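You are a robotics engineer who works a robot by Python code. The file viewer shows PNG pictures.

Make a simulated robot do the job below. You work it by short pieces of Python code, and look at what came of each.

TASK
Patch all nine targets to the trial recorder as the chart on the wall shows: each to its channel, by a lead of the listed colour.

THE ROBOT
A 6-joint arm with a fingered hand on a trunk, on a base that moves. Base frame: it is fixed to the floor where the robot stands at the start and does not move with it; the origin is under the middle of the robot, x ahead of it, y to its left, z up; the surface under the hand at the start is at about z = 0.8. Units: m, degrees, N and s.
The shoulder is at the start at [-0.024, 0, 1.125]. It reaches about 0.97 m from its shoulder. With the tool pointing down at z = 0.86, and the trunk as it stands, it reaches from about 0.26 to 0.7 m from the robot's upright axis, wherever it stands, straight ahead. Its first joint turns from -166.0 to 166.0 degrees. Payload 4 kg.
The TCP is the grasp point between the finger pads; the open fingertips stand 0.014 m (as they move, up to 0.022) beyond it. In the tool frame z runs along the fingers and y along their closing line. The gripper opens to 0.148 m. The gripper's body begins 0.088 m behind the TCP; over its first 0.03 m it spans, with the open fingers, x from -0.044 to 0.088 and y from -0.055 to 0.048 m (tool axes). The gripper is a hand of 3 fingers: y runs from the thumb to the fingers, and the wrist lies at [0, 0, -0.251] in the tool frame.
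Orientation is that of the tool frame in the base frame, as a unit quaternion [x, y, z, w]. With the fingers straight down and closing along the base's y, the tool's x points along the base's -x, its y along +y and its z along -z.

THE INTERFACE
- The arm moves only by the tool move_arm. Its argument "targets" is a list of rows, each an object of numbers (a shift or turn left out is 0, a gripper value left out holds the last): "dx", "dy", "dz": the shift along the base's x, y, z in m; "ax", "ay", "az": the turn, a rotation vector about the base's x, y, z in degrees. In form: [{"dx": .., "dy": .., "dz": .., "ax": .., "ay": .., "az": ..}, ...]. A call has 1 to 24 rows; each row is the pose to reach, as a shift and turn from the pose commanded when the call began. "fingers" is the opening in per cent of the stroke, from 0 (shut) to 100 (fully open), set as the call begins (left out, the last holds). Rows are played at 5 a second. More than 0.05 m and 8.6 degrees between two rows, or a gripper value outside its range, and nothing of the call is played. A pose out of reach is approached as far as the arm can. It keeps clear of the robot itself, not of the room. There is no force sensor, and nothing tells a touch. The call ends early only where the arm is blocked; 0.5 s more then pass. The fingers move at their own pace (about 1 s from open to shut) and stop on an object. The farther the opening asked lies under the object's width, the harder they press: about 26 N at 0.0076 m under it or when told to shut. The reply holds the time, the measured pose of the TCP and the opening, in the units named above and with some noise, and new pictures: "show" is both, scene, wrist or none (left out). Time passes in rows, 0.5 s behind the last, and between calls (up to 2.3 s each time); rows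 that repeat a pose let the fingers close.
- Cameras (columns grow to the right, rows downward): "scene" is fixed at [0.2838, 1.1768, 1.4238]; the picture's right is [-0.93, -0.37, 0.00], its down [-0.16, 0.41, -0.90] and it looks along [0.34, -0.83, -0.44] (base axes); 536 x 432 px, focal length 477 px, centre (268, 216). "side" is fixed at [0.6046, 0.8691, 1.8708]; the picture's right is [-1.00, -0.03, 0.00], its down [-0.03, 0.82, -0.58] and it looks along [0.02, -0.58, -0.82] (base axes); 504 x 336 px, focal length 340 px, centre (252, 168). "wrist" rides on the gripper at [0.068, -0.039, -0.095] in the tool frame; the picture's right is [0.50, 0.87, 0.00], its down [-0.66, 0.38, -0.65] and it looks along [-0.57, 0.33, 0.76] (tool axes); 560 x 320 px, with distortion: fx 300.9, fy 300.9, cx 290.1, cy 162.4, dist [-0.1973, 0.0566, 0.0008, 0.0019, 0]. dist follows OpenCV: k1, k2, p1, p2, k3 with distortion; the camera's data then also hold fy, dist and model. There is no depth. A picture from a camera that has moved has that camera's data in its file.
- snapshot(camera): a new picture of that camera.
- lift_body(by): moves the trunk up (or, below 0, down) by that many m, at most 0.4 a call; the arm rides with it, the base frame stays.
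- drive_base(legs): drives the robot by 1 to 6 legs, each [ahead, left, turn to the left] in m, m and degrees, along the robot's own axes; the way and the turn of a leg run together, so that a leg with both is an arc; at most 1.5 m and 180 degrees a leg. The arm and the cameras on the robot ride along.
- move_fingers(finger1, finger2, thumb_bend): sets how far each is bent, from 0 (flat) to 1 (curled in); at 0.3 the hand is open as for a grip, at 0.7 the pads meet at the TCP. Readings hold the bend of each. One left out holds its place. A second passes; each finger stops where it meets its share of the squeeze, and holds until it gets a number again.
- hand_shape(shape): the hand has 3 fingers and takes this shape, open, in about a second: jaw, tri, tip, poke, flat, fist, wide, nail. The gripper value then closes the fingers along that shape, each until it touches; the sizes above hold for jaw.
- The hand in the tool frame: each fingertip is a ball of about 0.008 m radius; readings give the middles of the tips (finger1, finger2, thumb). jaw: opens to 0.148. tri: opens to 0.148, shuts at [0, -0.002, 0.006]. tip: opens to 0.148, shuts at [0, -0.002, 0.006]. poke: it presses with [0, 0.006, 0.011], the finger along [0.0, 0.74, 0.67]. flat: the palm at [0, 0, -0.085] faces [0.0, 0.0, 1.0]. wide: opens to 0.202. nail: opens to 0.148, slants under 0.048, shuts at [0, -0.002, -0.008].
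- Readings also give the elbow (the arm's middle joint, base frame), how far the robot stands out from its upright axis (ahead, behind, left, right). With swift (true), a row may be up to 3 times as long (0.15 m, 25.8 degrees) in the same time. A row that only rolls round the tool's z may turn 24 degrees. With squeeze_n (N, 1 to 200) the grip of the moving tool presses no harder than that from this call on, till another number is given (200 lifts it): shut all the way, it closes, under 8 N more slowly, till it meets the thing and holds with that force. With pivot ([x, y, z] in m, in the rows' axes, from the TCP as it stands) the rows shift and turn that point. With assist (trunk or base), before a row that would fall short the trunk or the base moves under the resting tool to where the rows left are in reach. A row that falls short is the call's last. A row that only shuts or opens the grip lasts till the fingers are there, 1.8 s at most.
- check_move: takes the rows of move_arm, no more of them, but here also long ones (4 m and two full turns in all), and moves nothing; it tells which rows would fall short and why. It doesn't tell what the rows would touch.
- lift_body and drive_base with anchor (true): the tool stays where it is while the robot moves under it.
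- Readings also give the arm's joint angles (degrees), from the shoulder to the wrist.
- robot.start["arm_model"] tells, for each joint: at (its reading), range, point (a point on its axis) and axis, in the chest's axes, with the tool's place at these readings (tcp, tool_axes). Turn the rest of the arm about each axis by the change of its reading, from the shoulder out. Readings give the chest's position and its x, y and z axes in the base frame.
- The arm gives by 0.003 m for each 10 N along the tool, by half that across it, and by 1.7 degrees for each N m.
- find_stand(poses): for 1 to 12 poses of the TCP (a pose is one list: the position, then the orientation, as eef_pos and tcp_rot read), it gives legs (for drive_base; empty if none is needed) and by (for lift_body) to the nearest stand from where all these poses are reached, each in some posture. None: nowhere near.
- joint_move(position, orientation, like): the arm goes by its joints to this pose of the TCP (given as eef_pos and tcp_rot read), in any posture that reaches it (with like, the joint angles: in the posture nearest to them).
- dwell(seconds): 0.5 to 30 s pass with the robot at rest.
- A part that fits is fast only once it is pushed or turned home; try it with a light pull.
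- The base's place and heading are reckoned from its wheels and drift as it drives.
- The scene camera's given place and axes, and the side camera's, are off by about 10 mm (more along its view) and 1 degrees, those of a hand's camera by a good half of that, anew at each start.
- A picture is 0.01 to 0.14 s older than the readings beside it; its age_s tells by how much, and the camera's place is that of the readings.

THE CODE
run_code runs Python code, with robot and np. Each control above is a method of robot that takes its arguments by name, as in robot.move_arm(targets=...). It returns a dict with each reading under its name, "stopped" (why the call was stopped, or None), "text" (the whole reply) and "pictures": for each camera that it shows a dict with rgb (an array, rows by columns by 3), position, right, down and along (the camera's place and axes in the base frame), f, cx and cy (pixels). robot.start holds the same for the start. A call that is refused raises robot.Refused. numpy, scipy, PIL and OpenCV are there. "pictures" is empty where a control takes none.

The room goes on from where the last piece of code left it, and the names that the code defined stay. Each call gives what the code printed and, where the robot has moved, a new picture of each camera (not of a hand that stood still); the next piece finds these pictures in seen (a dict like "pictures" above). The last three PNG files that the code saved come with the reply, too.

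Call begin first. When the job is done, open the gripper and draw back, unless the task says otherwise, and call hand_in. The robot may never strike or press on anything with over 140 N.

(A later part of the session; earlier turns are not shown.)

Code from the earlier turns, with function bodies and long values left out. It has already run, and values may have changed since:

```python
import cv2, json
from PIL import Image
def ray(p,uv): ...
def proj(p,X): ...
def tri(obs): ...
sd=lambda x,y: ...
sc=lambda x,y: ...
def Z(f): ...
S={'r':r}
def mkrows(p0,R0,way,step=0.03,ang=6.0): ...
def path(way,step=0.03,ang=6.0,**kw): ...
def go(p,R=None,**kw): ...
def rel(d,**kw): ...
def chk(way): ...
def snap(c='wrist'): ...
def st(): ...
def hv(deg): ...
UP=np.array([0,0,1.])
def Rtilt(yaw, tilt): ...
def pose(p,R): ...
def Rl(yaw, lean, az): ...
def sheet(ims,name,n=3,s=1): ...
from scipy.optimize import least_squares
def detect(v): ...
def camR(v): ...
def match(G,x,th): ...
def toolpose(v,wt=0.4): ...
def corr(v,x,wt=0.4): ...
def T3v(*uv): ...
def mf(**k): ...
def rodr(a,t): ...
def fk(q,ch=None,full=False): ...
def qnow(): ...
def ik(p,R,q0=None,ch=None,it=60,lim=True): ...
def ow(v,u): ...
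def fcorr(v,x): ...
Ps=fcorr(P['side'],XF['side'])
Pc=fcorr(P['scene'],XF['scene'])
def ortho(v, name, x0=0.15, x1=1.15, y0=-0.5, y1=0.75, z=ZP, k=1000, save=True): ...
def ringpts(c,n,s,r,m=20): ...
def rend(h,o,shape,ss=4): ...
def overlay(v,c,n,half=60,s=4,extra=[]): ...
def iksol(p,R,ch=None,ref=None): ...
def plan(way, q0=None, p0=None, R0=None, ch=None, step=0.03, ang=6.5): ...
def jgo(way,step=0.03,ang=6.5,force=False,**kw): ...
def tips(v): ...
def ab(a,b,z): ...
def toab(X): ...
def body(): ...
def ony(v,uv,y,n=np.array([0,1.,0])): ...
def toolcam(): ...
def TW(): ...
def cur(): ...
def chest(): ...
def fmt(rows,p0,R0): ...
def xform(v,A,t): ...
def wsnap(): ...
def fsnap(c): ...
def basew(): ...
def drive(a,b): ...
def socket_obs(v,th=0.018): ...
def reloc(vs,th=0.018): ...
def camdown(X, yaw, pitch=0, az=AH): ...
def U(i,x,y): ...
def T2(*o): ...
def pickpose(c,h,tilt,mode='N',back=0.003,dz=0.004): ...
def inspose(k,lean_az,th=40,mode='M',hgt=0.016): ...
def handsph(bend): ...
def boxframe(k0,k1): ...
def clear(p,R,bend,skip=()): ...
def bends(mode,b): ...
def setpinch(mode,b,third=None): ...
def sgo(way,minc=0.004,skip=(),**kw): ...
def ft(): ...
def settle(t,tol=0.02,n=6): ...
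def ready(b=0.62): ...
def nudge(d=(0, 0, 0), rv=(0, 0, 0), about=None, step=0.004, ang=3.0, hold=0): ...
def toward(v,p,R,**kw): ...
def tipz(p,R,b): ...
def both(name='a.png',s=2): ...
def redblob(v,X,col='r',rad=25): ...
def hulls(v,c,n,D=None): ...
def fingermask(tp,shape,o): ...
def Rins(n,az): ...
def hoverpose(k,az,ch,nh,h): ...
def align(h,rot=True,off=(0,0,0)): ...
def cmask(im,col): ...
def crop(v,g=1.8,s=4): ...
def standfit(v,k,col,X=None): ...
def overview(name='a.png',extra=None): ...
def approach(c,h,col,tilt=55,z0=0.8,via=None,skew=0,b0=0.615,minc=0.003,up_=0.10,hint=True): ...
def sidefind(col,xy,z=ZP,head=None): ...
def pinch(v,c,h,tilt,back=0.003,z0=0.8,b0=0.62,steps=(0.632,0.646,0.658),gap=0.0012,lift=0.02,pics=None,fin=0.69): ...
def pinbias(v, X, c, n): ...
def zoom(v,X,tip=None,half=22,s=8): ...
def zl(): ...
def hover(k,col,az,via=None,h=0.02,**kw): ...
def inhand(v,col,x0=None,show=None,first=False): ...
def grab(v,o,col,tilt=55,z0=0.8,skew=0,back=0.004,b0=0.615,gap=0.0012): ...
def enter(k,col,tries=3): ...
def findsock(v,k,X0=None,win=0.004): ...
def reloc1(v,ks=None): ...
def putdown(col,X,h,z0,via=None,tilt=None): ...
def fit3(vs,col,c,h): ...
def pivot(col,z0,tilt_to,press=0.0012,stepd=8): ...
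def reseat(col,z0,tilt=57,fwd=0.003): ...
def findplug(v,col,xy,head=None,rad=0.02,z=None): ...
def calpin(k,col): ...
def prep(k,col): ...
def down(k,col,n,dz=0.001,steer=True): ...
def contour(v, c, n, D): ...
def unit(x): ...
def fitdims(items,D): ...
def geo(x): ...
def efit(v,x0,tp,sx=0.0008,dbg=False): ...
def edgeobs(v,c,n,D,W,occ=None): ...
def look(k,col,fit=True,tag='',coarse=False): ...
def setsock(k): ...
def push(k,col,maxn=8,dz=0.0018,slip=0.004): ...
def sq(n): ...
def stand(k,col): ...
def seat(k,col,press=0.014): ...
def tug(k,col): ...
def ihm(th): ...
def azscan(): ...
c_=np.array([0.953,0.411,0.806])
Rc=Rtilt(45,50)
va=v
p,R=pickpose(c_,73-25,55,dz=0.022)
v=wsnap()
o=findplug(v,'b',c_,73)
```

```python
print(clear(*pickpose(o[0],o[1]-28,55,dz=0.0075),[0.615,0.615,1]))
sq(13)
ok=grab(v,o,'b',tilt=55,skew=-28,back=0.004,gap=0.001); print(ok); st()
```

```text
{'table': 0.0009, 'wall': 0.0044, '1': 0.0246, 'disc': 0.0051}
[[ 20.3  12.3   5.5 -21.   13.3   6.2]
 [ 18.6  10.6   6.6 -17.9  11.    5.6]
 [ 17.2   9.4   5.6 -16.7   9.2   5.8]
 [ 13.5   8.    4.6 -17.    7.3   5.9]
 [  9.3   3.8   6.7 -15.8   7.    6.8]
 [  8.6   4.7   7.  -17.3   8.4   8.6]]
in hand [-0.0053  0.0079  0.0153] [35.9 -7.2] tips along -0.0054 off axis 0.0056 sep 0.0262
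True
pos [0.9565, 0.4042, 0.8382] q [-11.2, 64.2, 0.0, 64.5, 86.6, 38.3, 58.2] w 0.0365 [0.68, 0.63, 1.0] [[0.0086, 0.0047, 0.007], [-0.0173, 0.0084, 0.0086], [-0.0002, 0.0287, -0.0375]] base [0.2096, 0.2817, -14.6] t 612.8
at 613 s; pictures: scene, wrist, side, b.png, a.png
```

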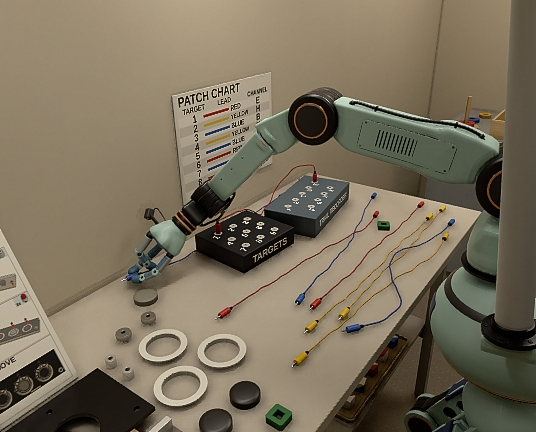

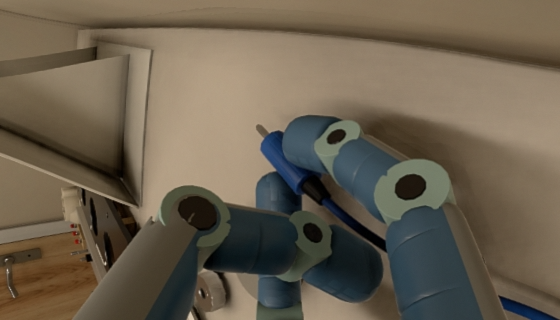

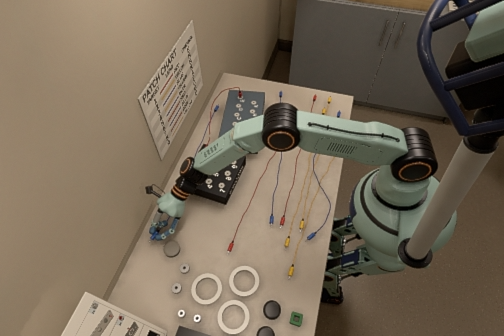

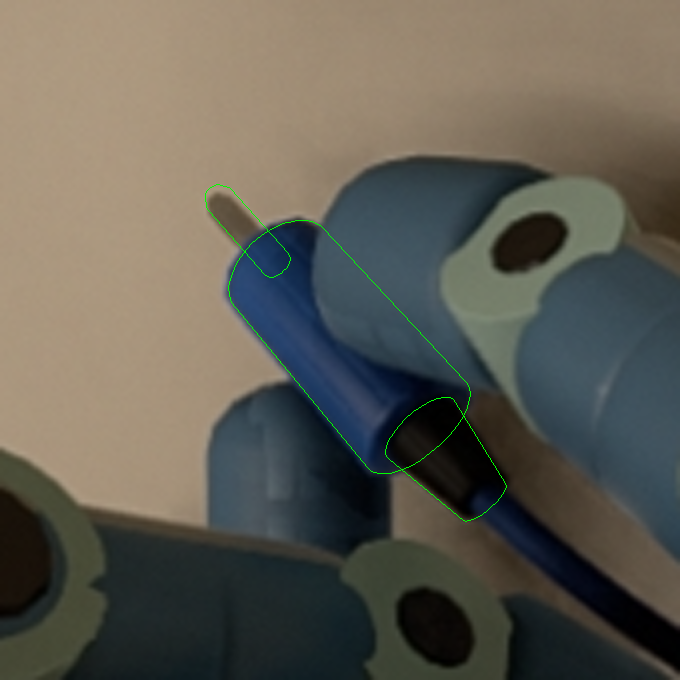

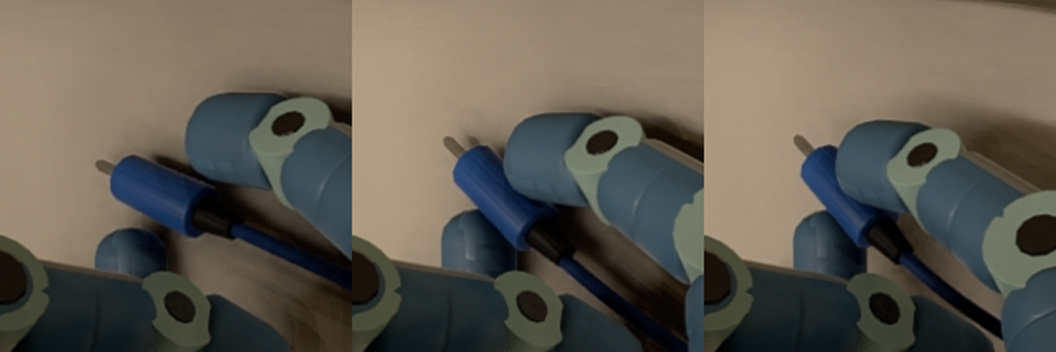

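```python
mf(finger1=0.70,finger2=0.70); ft()
sgo([(ab(0.81,0.64,0.90),Rtilt(45,55)),(ab(0.80,0.66,1.02),Rtilt(35,60))],step=0.02); ft()
v=wsnap(); S['ih']=efit(v,S['ih'][2],S['r']['fingertips'],dbg=True); print(S['ih'][0],S['ih'][2][3:]*2,S['efit']); Image.fromarray(S['dbg']).save('b.png'); overview()
```

```text
[0.71, 0.61, 1.0] [[0.0048, 0.0041, 0.0055], [-0.0185, 0.0099, 0.0113], [-0.0002, 0.0282, -0.0387]]
[0.71, 0.61, 1.0] [[0.0052, 0.0051, 0.006], [-0.0185, 0.0099, 0.0113], [-0.0002, 0.0282, -0.0387]]
[-0.005   0.0072  0.0151] [41.555   0.8728] {'sd': np.float64(0.0005841454231160561), 'n': 35, 'tot': 37}
at 617 s; pictures: scene, wrist, side, b.png, a.png
```

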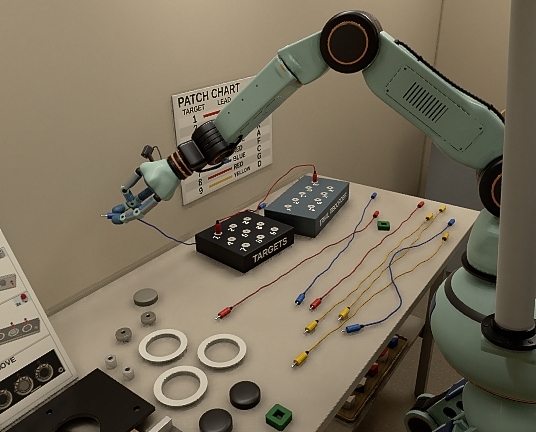

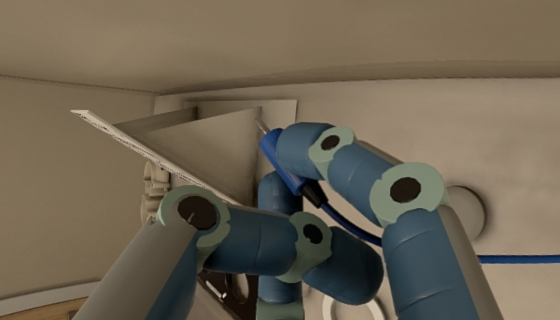

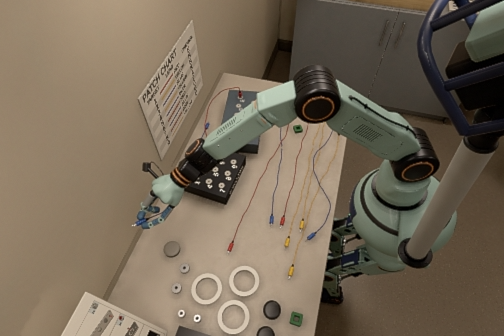

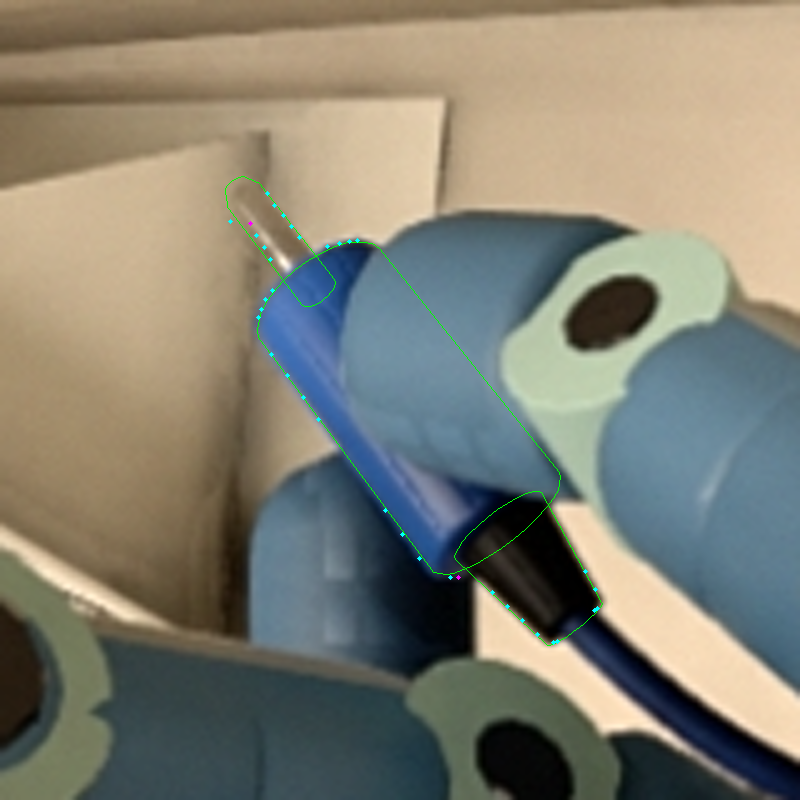

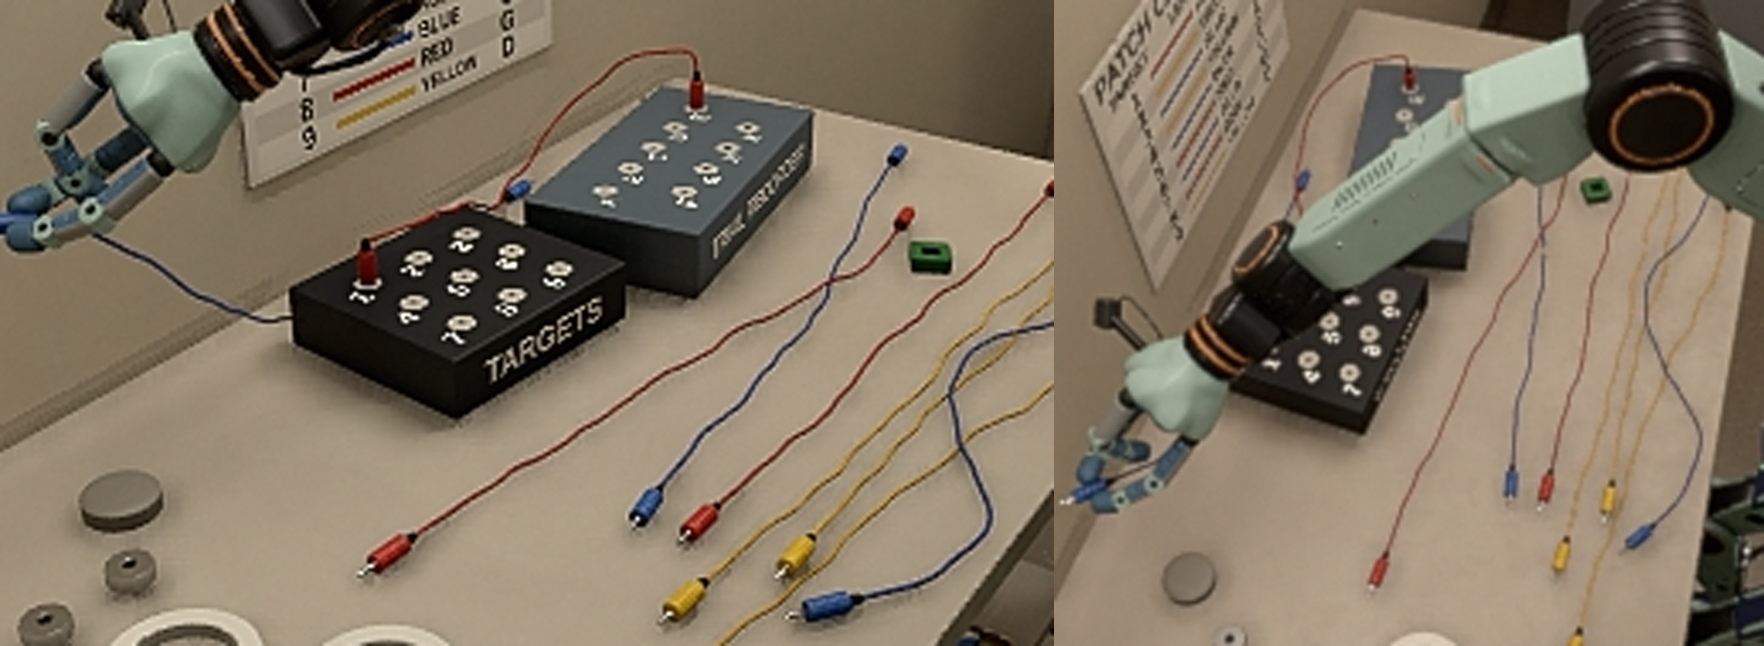

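```python
sgo([(ab(0.79,0.68,1.10),Rtilt(30,70))],step=0.015); ft(); overview()
```

```text
[0.71, 0.61, 1.0] [[0.0052, 0.0051, 0.006], [-0.0185, 0.0099, 0.0113], [-0.0002, 0.0282, -0.0387]]
at 618 s; pictures: scene, wrist, side, a.png
```

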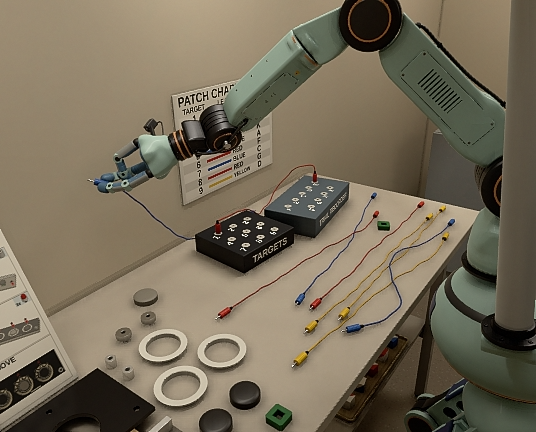

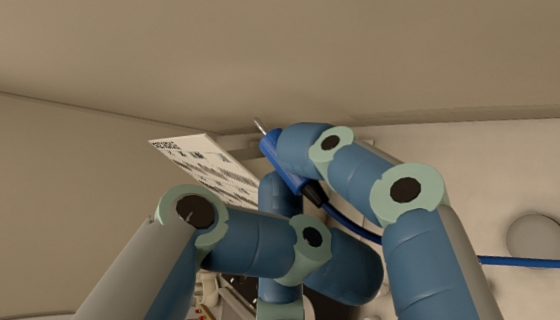

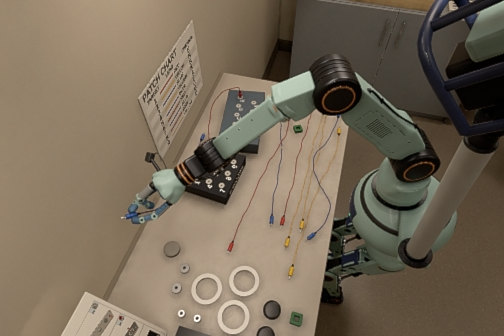

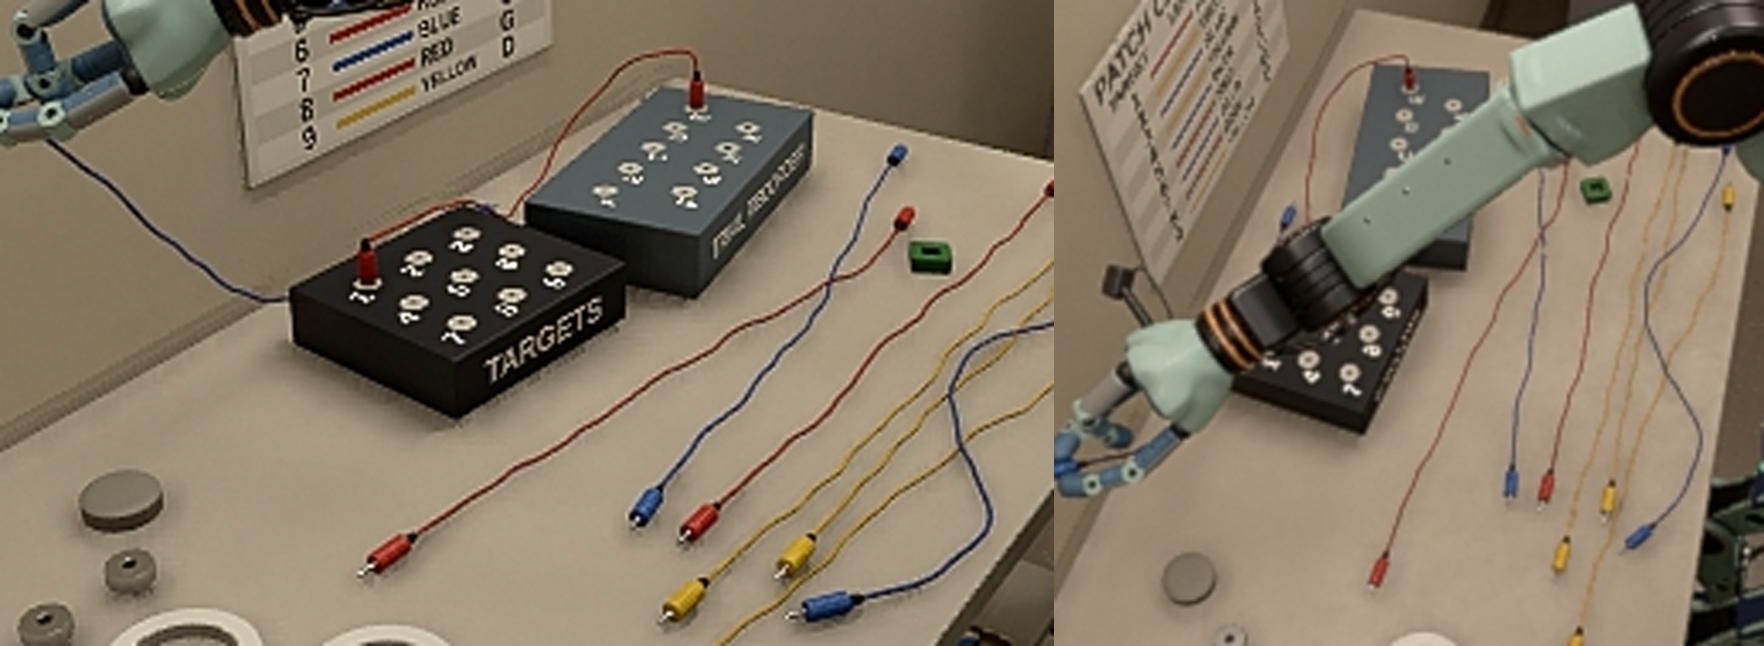

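```python
sgo([(ab(0.79,0.64,1.25),Rtilt(20,85)),(ab(0.795,0.56,1.42),Rtilt(10,100)),(ab(0.79,0.53,1.52),Rtilt(5,105))],step=0.015); S['r']=robot.dwell(seconds=1.5); ft(); st(); overview()
```

```text
plan: no good IK [0.9093 0.3447 1.42  ] [-17.578   10.328   94.1958 165.8229  32.3991  11.0212]
plan: no good IK [0.897  0.3169 1.52  ] [-17.2595   6.627   86.1942 172.7828  25.2098   5.0156]
plan: no good IK [0.9093 0.3447 1.42  ] [-17.578   10.328   94.1958 165.8229  32.3991  11.0212]
plan: no good IK [0.897  0.3169 1.52  ] [-17.2595   6.627   86.1942 172.7828  25.2098   5.0156]
Traceback (most recent call last):
  File "code109", line 1, in <module>
    sgo([(ab(0.79,0.64,1.25),Rtilt(20,85)),(ab(0.795,0.56,1.42),Rtilt(10,100)),(ab(0.79,0.53,1.52),Rtilt(5,105))],step=0.015); S['r']=robot.dwell(seconds=1.5); ft(); st(); overview()
    ~~~^^^^^^^^^^^^^^^^^^^^^^^^^^^^^^^^^^^^^^^^^^^^^^^^^^^^^^^^^^^^^^^^^^^^^^^^^^^^^^^^^^^^^^^^^^^^^^^^^^^^^^^^^^^^^^^^^^^^^^
  File "code31", line 17, in sgo
    return jgo(way,**kw)
  File "code15", line 36, in jgo
    if not ok and not force: raise RuntimeError('bad plan')
                             ^^^^^^^^^^^^^^^^^^^^^^^^^^^^^^
RuntimeError: bad plan
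at 618 s; pictures: none, as the robot has not moved
```

```python
for P in [(0.79,0.64,1.25),(0.795,0.56,1.42),(0.79,0.53,1.52),(0.74,0.45,1.62),(0.68,0.2,1.62),(0.68,0.02,1.60),(0.68,0.04,1.50),(0.74,0.2,1.35),(0.80,0.30,1.15)]:
    out=[]
    for h_,t_ in ((35,85),(35,100),(20,85),(0,80),(-10,70)):
        q,g=iksol(ab(*P),Rtilt(h_,t_)); out.append('%s%s%s'%((h_,t_),q.round(0).astype(int)[[0,3,4]],'' if g else 'X'))
    print(P,' '.join(out))
```

```text
(0.79, 0.64, 1.25) (35, 85)[-14 121  42] (35, 100)[-14 138  59] (20, 85)[-21 154  32] (0, 80)[ -31 -142   28] (-10, 70)[-36 -95  30]
(0.795, 0.56, 1.42) (35, 85)[-6 91 44] (35, 100)[ -6 119  51] (20, 85)[-12 102  23] (0, 80)[-24 -81   9] (-10, 70)[-29 -51  31]
(0.79, 0.53, 1.52) (35, 85)[-2 75 49] (35, 100)[ -2 106  49] (20, 85)[-9 68 28] (0, 80)[-21 -20  19] (-10, 70)[-26 -32  44]
(0.74, 0.45, 1.62) (35, 85)[ 9 71 64] (35, 100)[ 8 96 57] (20, 85)[ 2 58 45] (0, 80)[-12   5  35]X (-10, 70)[-19 -16  59]
(0.68, 0.2, 1.62) (35, 85)[42 91 91]X (35, 100)[ 41 105  87] (20, 85)[41 84 77] (0, 80)[35 65 57] (-10, 70)[28 38 60]
(0.68, 0.02, 1.6) (35, 85)[ 55  99 102]X (35, 100)[ 54 111  96]X (20, 85)[56 91 89]X (0, 80)[54 74 75] (-10, 70)[50 54 79]X
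(0.68, 0.04, 1.5) (35, 85)[ 53  96 101]X (35, 100)[ 52 108  98] (20, 85)[53 91 88] (0, 80)[51 82 66] (-10, 70)[47 64 59]
(0.74, 0.2, 1.35) (35, 85)[35 91 85] (35, 100)[ 35 105  91] (20, 85)[34 97 69] (0, 80)[ 27 103  43] (-10, 70)[22 79 26]
(0.8, 0.3, 1.15) (35, 85)[ 22 100  75] (35, 100)[ 21 113  87] (20, 85)[ 19 117  64] (0, 80)[ 11 144  46] (-10, 70)[  5 158  26]
at 618 s; pictures: none, as the robot has not moved
```

```python
sgo([(ab(0.79,0.64,1.25),Rtilt(30,88)),(ab(0.80,0.56,1.42),Rtilt(28,100)),(ab(0.795,0.53,1.52),Rtilt(25,100))],step=0.015); S['r']=robot.dwell(seconds=1.5); ft(); st(); overview()
```

```text
[0.7, 0.61, 1.0] [[0.0052, 0.0051, 0.006], [-0.0185, 0.0099, 0.0113], [-0.0002, 0.0282, -0.0387]]
pos [0.904, 0.318, 1.5199] q [-6.6, 11.1, 0.0, 76.0, 113.2, 36.2, 67.6] w 0.0355 [0.7, 0.61, 1.0] [[0.0052, 0.0051, 0.006], [-0.0185, 0.0099, 0.0113], [-0.0002, 0.0282, -0.0387]] base [0.2096, 0.2817, -14.6] t 627.0
at 627 s; pictures: scene, wrist, side, a.png
```

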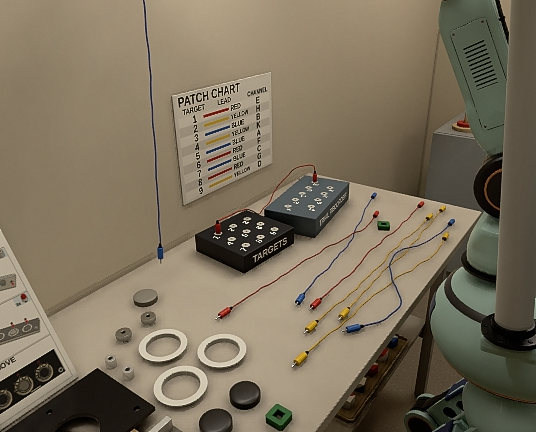

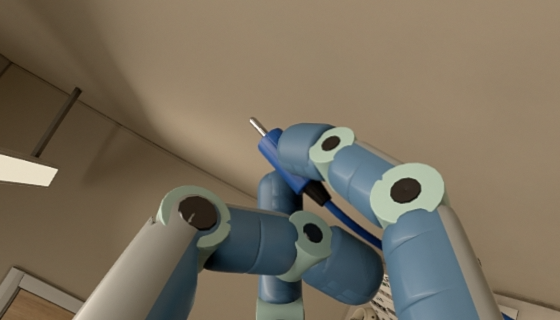

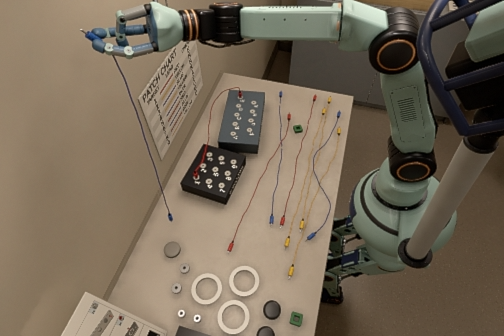

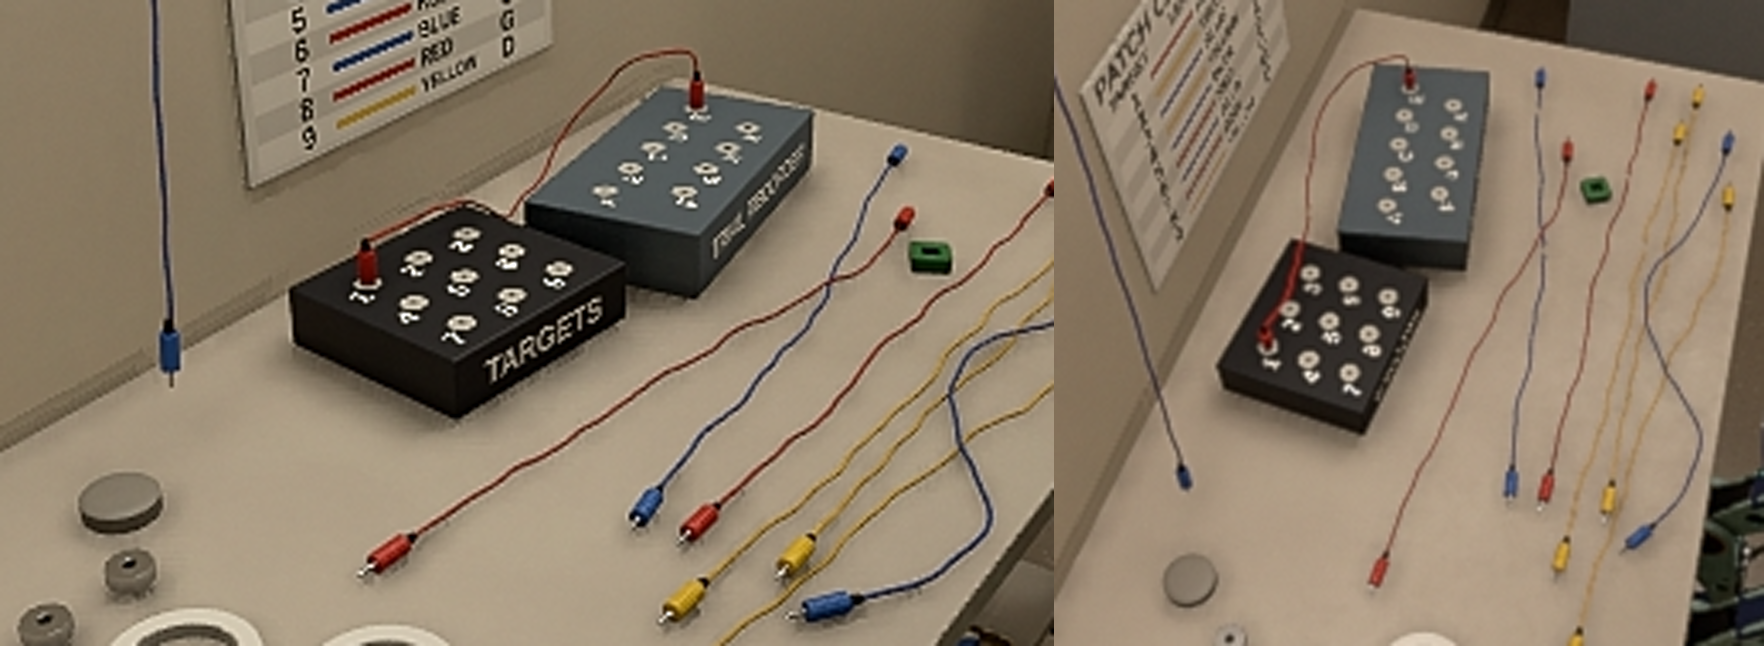

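```python
def blobs(v,col,box=None,amin=12):
    m=cmask(v['rgb'],col); n,lab,stt,cen=cv2.connectedComponentsWithStats(cv2.morphologyEx((m>0.5).astype(np.uint8),cv2.MORPH_OPEN,np.ones((3,3),np.uint8)))
    return [cen[i] for i in range(1,n) if stt[i,4]>=amin]
def hang(col,guess):
    vs=[fsnap('scene'),fsnap('side')]; us=[]
    for v in vs:
        u=proj(v,guess)[0]; us.append(min(blobs(v,col,amin=9),key=lambda b:np.linalg.norm(b-u)))
    rs=[ray(v,u) for v,u in zip(vs,us)]
    s=least_squares(lambda X:np.concatenate([proj(v,X)[0]-u for v,u in zip(vs,us)]),guess)
    print('hanging plug ab',toab(s.x),'res',s.fun.round(1),'tcp ab',toab(cur()[0])); return s.x
Xh=hang('b',ab(0.76,0.52,0.87))
```

```text
hanging plug ab [0.3591 0.8171 1.1525] res [ 48.5 -14.9 -66.6  45.8] tcp ab [0.7958 0.5323 1.5203]
at 629 s; pictures: none, as the robot has not moved
```

```python
def ovpx(a=None,b=None):
    # pixels in the overview picture -> camera pixels
    o=[]
    if a is not None: o.append((Pc,np.array([110+(a[0]+.5)/3.4-.5,150+(a[1]+.5)/3.4-.5])))
    if b is not None: o.append((Ps,np.array([130+(b[0]-1054+.5)/3.23-.5,70+(b[1]+.5)/3.23-.5])))
    return o
X,e=tri(ovpx((170,351),(1185,477))); print(toab(X),e,toab(cur()[0]))
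for P,h_,t_ in [((0.76,0.45,1.61),20,95),((0.72,0.25,1.61),5,90),((0.70,0.06,1.60),-10,90),((0.70,0.02,1.56),-10,90),((0.71,0.10,1.48),-10,90),((0.76,0.22,1.35),0,85),((0.82,0.36,1.15),15,70),((0.81,0.46,1.02),25,60)]:
    print(P,iksol(ab(*P),Rtilt(h_,t_)),clear(ab(*P),Rtilt(h_,t_),[.7,.62,1]))
```

```text
[0.7737 0.5834 0.878 ] [0.0001, 0.0001] [0.7958 0.5323 1.5203]
(0.76, 0.45, 1.61) (array([  2.0607,   4.9471,  65.8452,  83.1364,  36.8356, 102.6195]), True) {}
(0.72, 0.25, 1.61) (array([ 26.6275,   0.1186,  69.2471,  80.2762,  46.867 , 109.012 ]), True) {}
(0.7, 0.06, 1.6) (array([ 45.1887,   7.2369,  63.342 ,  83.4643,  49.7475, 108.4031]), True) {}
(0.7, 0.02, 1.56) (array([ 48.4143,  10.141 ,  66.6582,  89.5379,  52.4659, 100.1845]), True) {}
(0.71, 0.1, 1.48) (array([ 38.3553,   0.9046,  91.0777, 103.1248,  44.0339,  78.4883]), True) {}
(0.76, 0.22, 1.35) (array([ 23.5851,   5.1658, 102.5824, 114.3167,  42.7145,  58.3714]), True) {}
(0.82, 0.36, 1.15) (array([  9.0232,  23.4528,  98.3992, 109.6069,  39.0594,  51.4223]), True) {}
(0.81, 0.46, 1.02) (array([  0.0058,  34.3485,  96.122 , 106.3798,  35.199 ,  47.6829]), True) {}
at 629 s; pictures: none, as the robot has not moved
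```

```python
sgo([(ab(0.77,0.52,1.62),Rtilt(22,97))],step=0.012); S['r']=robot.dwell(seconds=12)
def hang(col,guess,rad=45):
    ob=[]
    for c in ('scene','side'):
        v=fsnap(c); u=proj(v,guess)[0]; f=v['rgb'].astype(np.float32); m=cv2.GaussianBlur(cmask(v['rgb'],col),(0,0),2.0 if c=='scene' else 1.6)
        Y,X=np.mgrid[:m.shape[0],:m.shape[1]]; m=m*((X-u[0])**2+(Y-u[1])**2<(rad*(1 if c=='scene' else .6))**2)
        j,i=np.unravel_index(m.argmax(),m.shape); ob.append((v,np.array([i,j],float)))
    X,e=tri(ob); print('hang',toab(X),e); return X
for i in range(5):
    Xh=hang('b',ab(0.74,0.49,0.975)); S['r']=robot.dwell(seconds=0.5)
ft()
```

```text
hang [0.7622 0.5214 0.9758] [0.0003, 0.0003]
hang [0.7622 0.5214 0.9758] [0.0003, 0.0003]
hang [0.7622 0.5214 0.9758] [0.0003, 0.0003]
hang [0.7622 0.5214 0.9758] [0.0003, 0.0003]
hang [0.7622 0.5214 0.9758] [0.0003, 0.0003]
[0.7, 0.61, 1.0] [[0.0052, 0.0051, 0.006], [-0.0185, 0.0099, 0.0113], [-0.0002, 0.0282, -0.0387]]
at 648 s; pictures: scene, wrist, side
```

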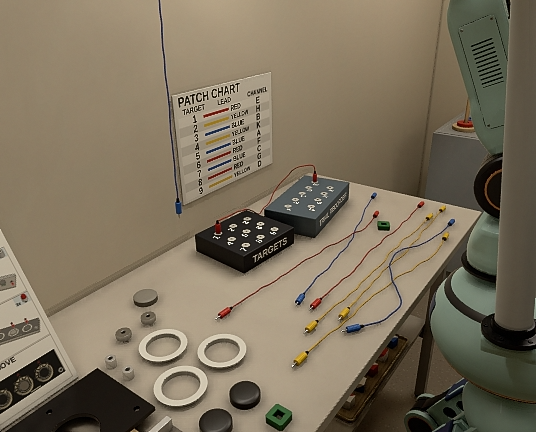

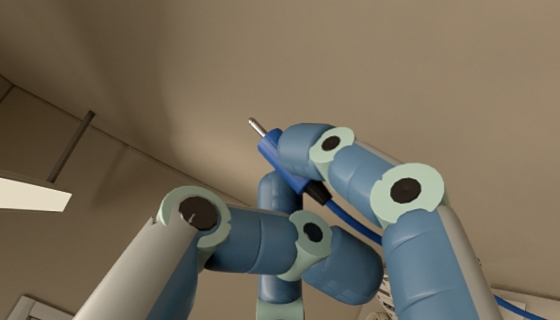

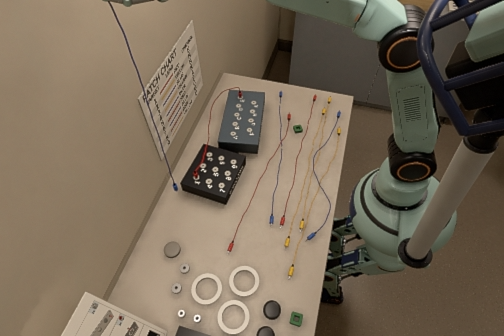

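```python
p1=ab(0.697,0.0,1.60); d=np.linalg.norm(p1-cur()[0])
sgo([(p1,Rtilt(-10,95))],step=d/23.9); S['r']=robot.dwell(seconds=10)
for i in range(3):
    Xh=hang('b',ab(0.69,0.0,0.955),30); S['r']=robot.dwell(seconds=0.5)
overview()
```

```text
hang [0.6906 0.0184 0.9531] [0.0005, 0.0005]
hang [0.6906 0.0184 0.9531] [0.0005, 0.0005]
hang [0.6902 0.0157 0.9518] [0.0009, 0.0009]
at 665 s; pictures: scene, wrist, side, a.png
```

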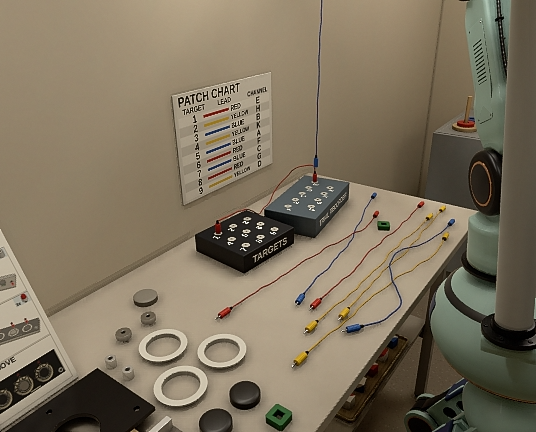

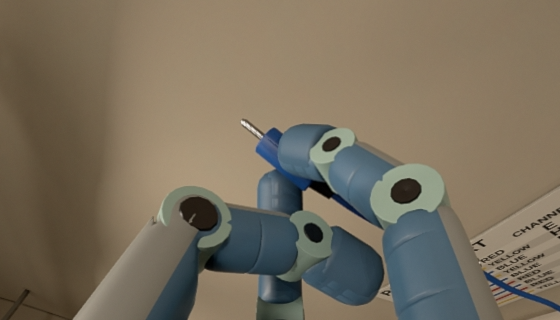

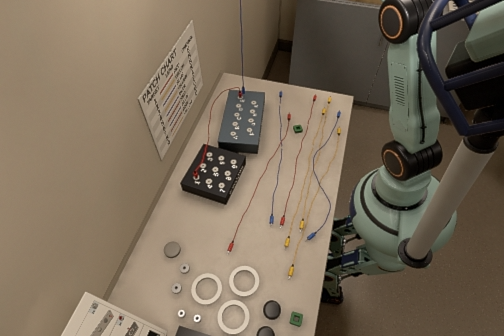

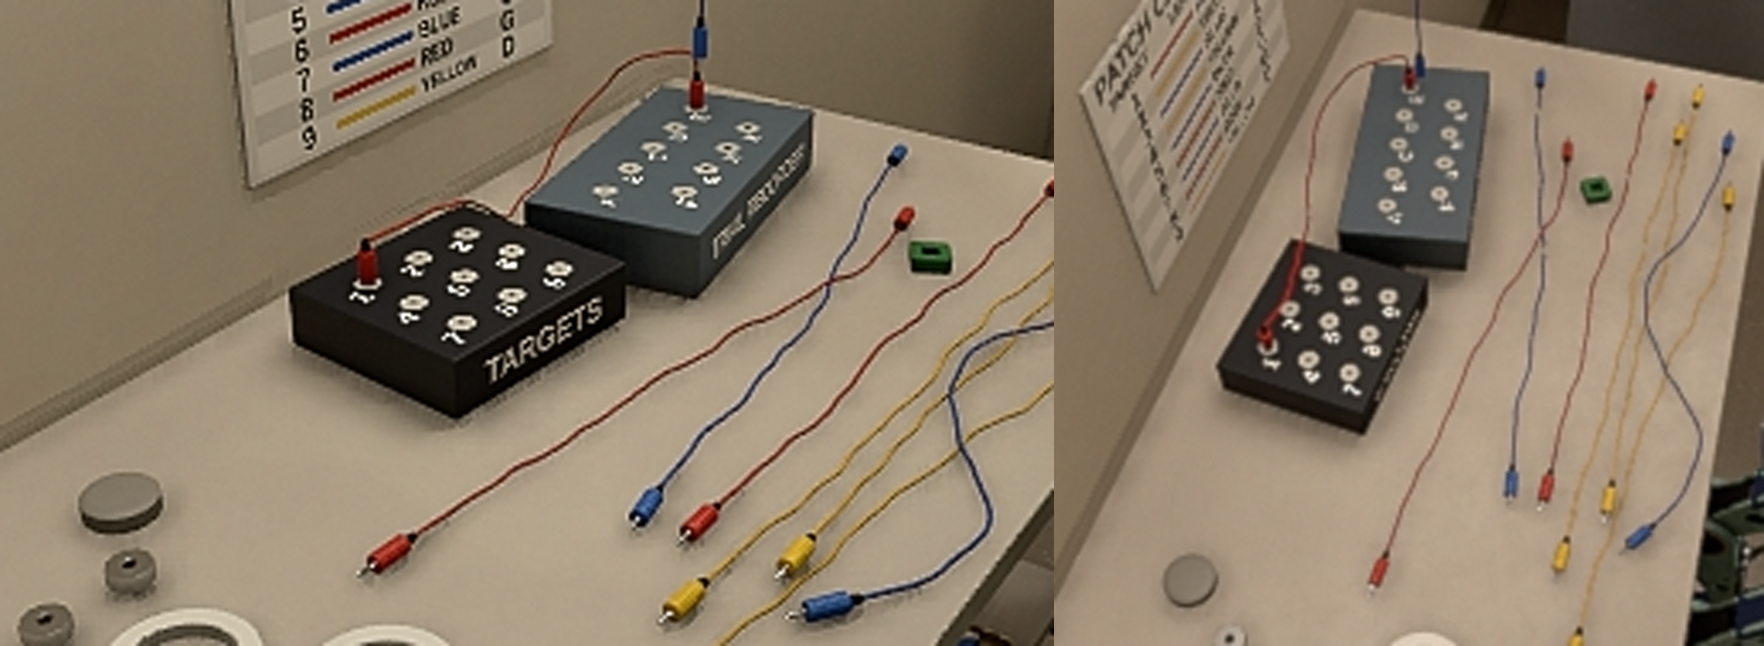

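```python
sgo([(ab(0.693,-0.005,1.541),Rtilt(-10,97))],step=0.0075); 
sgo([(ab(0.69,0.03,1.52),Rtilt(-10,97)),(ab(0.695,0.15,1.42),Rtilt(-5,97))],step=0.012); overview(); ft()
```

```text
[0.7, 0.61, 1.0] [[0.0052, 0.0051, 0.006], [-0.0179, 0.0098, 0.0111], [-0.0002, 0.0282, -0.0387]]
at 671 s; pictures: scene, wrist, side, a.png
```

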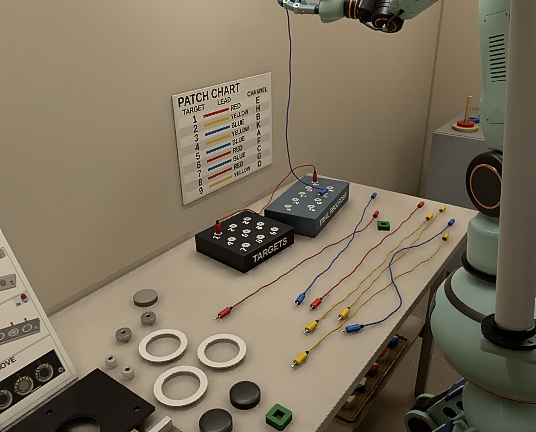

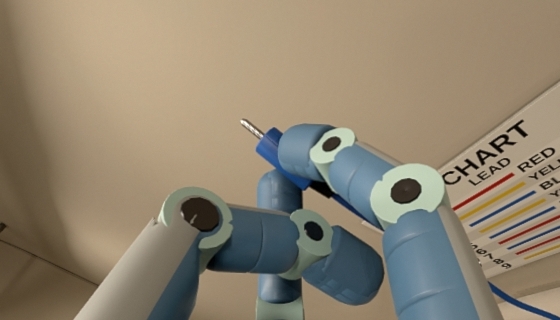

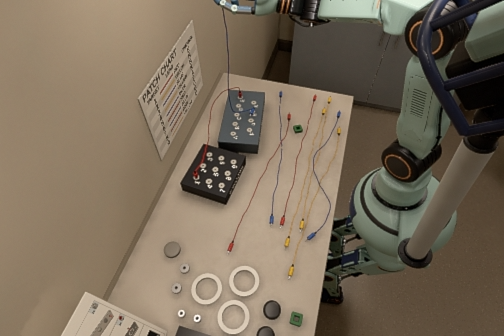

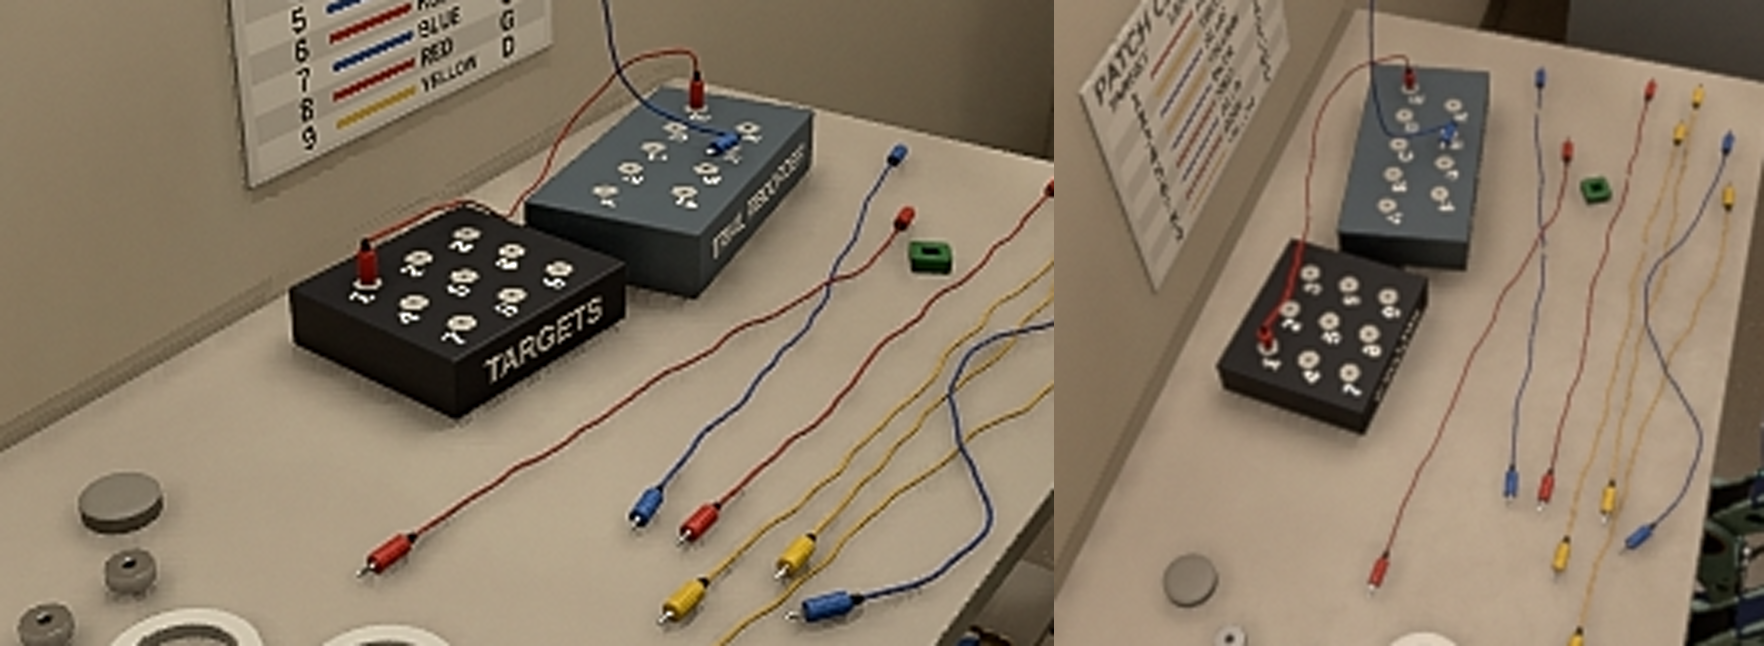

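```python
def ov2(name='a.png'):
    a=fsnap('scene')['rgb'][150:290,180:380]; b=fsnap('side')['rgb'][75:215,170:290]
    a=cv2.resize(a,None,fx=5,fy=5,interpolation=cv2.INTER_CUBIC); b=cv2.resize(b,None,fx=5,fy=5,interpolation=cv2.INTER_CUBIC)
    Image.fromarray(np.hstack([a,b])).save(name)
sgo([(ab(0.73,0.30,1.40),Rtilt(8,97))],step=0.012); ov2(); ft()
```

```text
[0.7, 0.61, 1.0] [[0.0052, 0.0051, 0.006], [-0.0179, 0.0098, 0.0111], [-0.0002, 0.0282, -0.0387]]
at 674 s; pictures: scene, wrist, side, a.png
```

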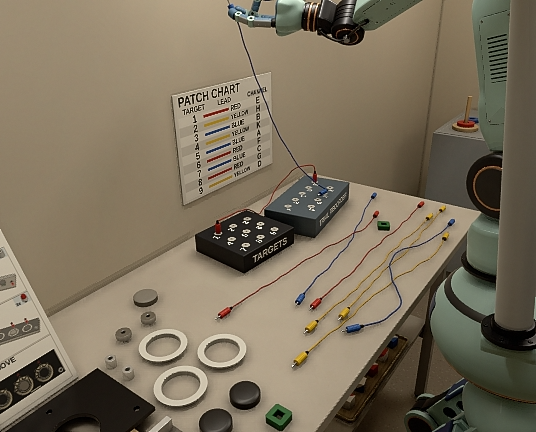

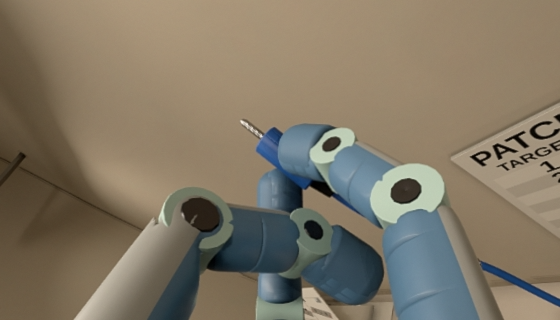

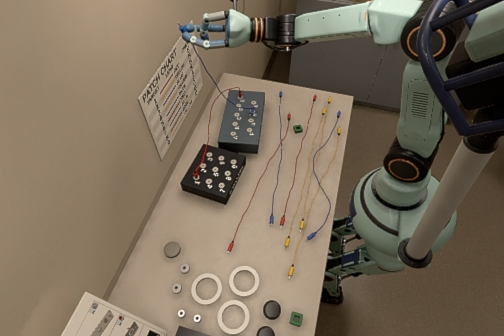

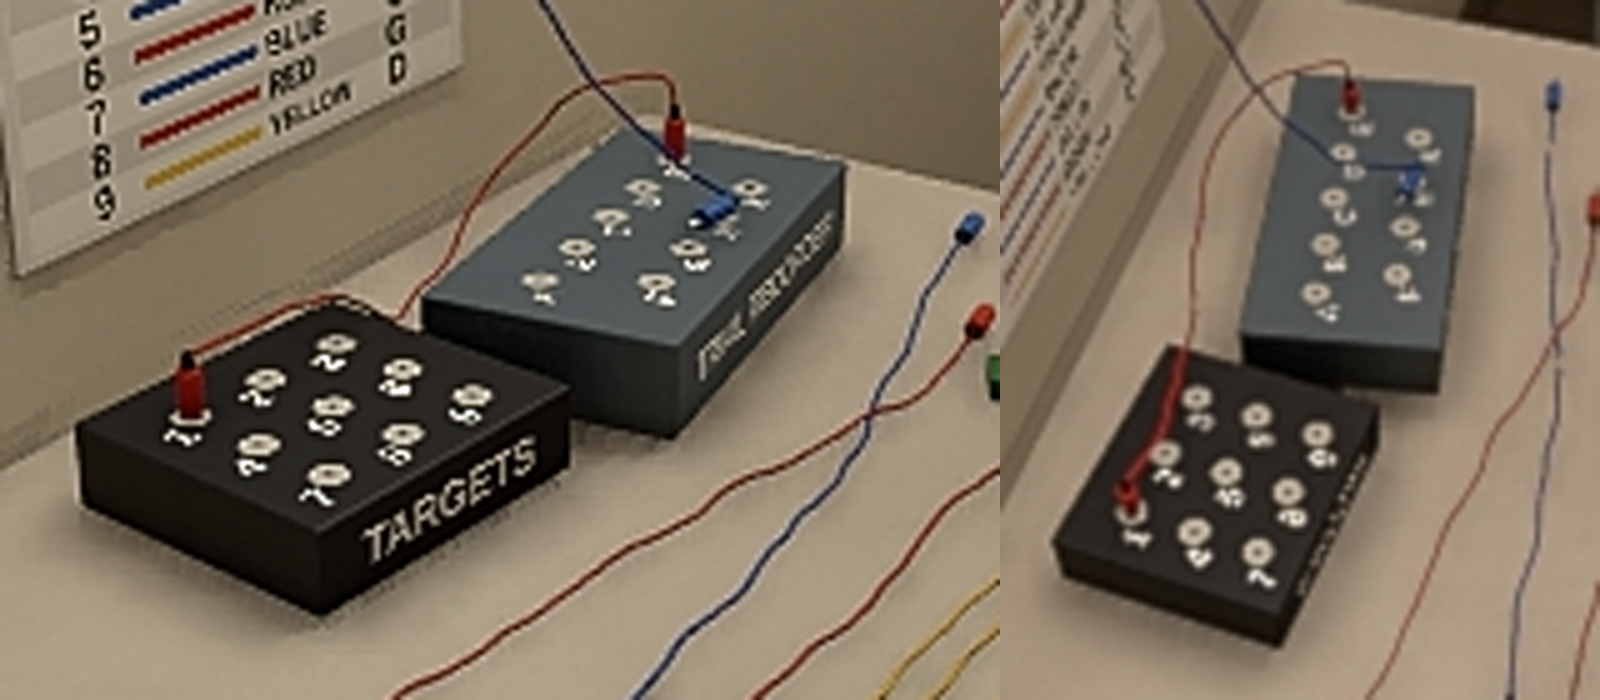

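```python
sgo([(ab(0.76,0.47,1.27),Rtilt(25,97))],step=0.012); ov2('b.png')
sgo([(ab(0.765,0.51,1.26),Rtilt(28,97))],step=0.008); ov2(); ft()
```

```text
off by [ 0.0011 -0.0021  0.0023] 0.4
[0.7, 0.62, 1.0] [[0.0052, 0.0051, 0.006], [-0.0179, 0.0098, 0.0111], [-0.0002, 0.0282, -0.0387]]
at 680 s; pictures: scene, wrist, side, b.png, a.png
```

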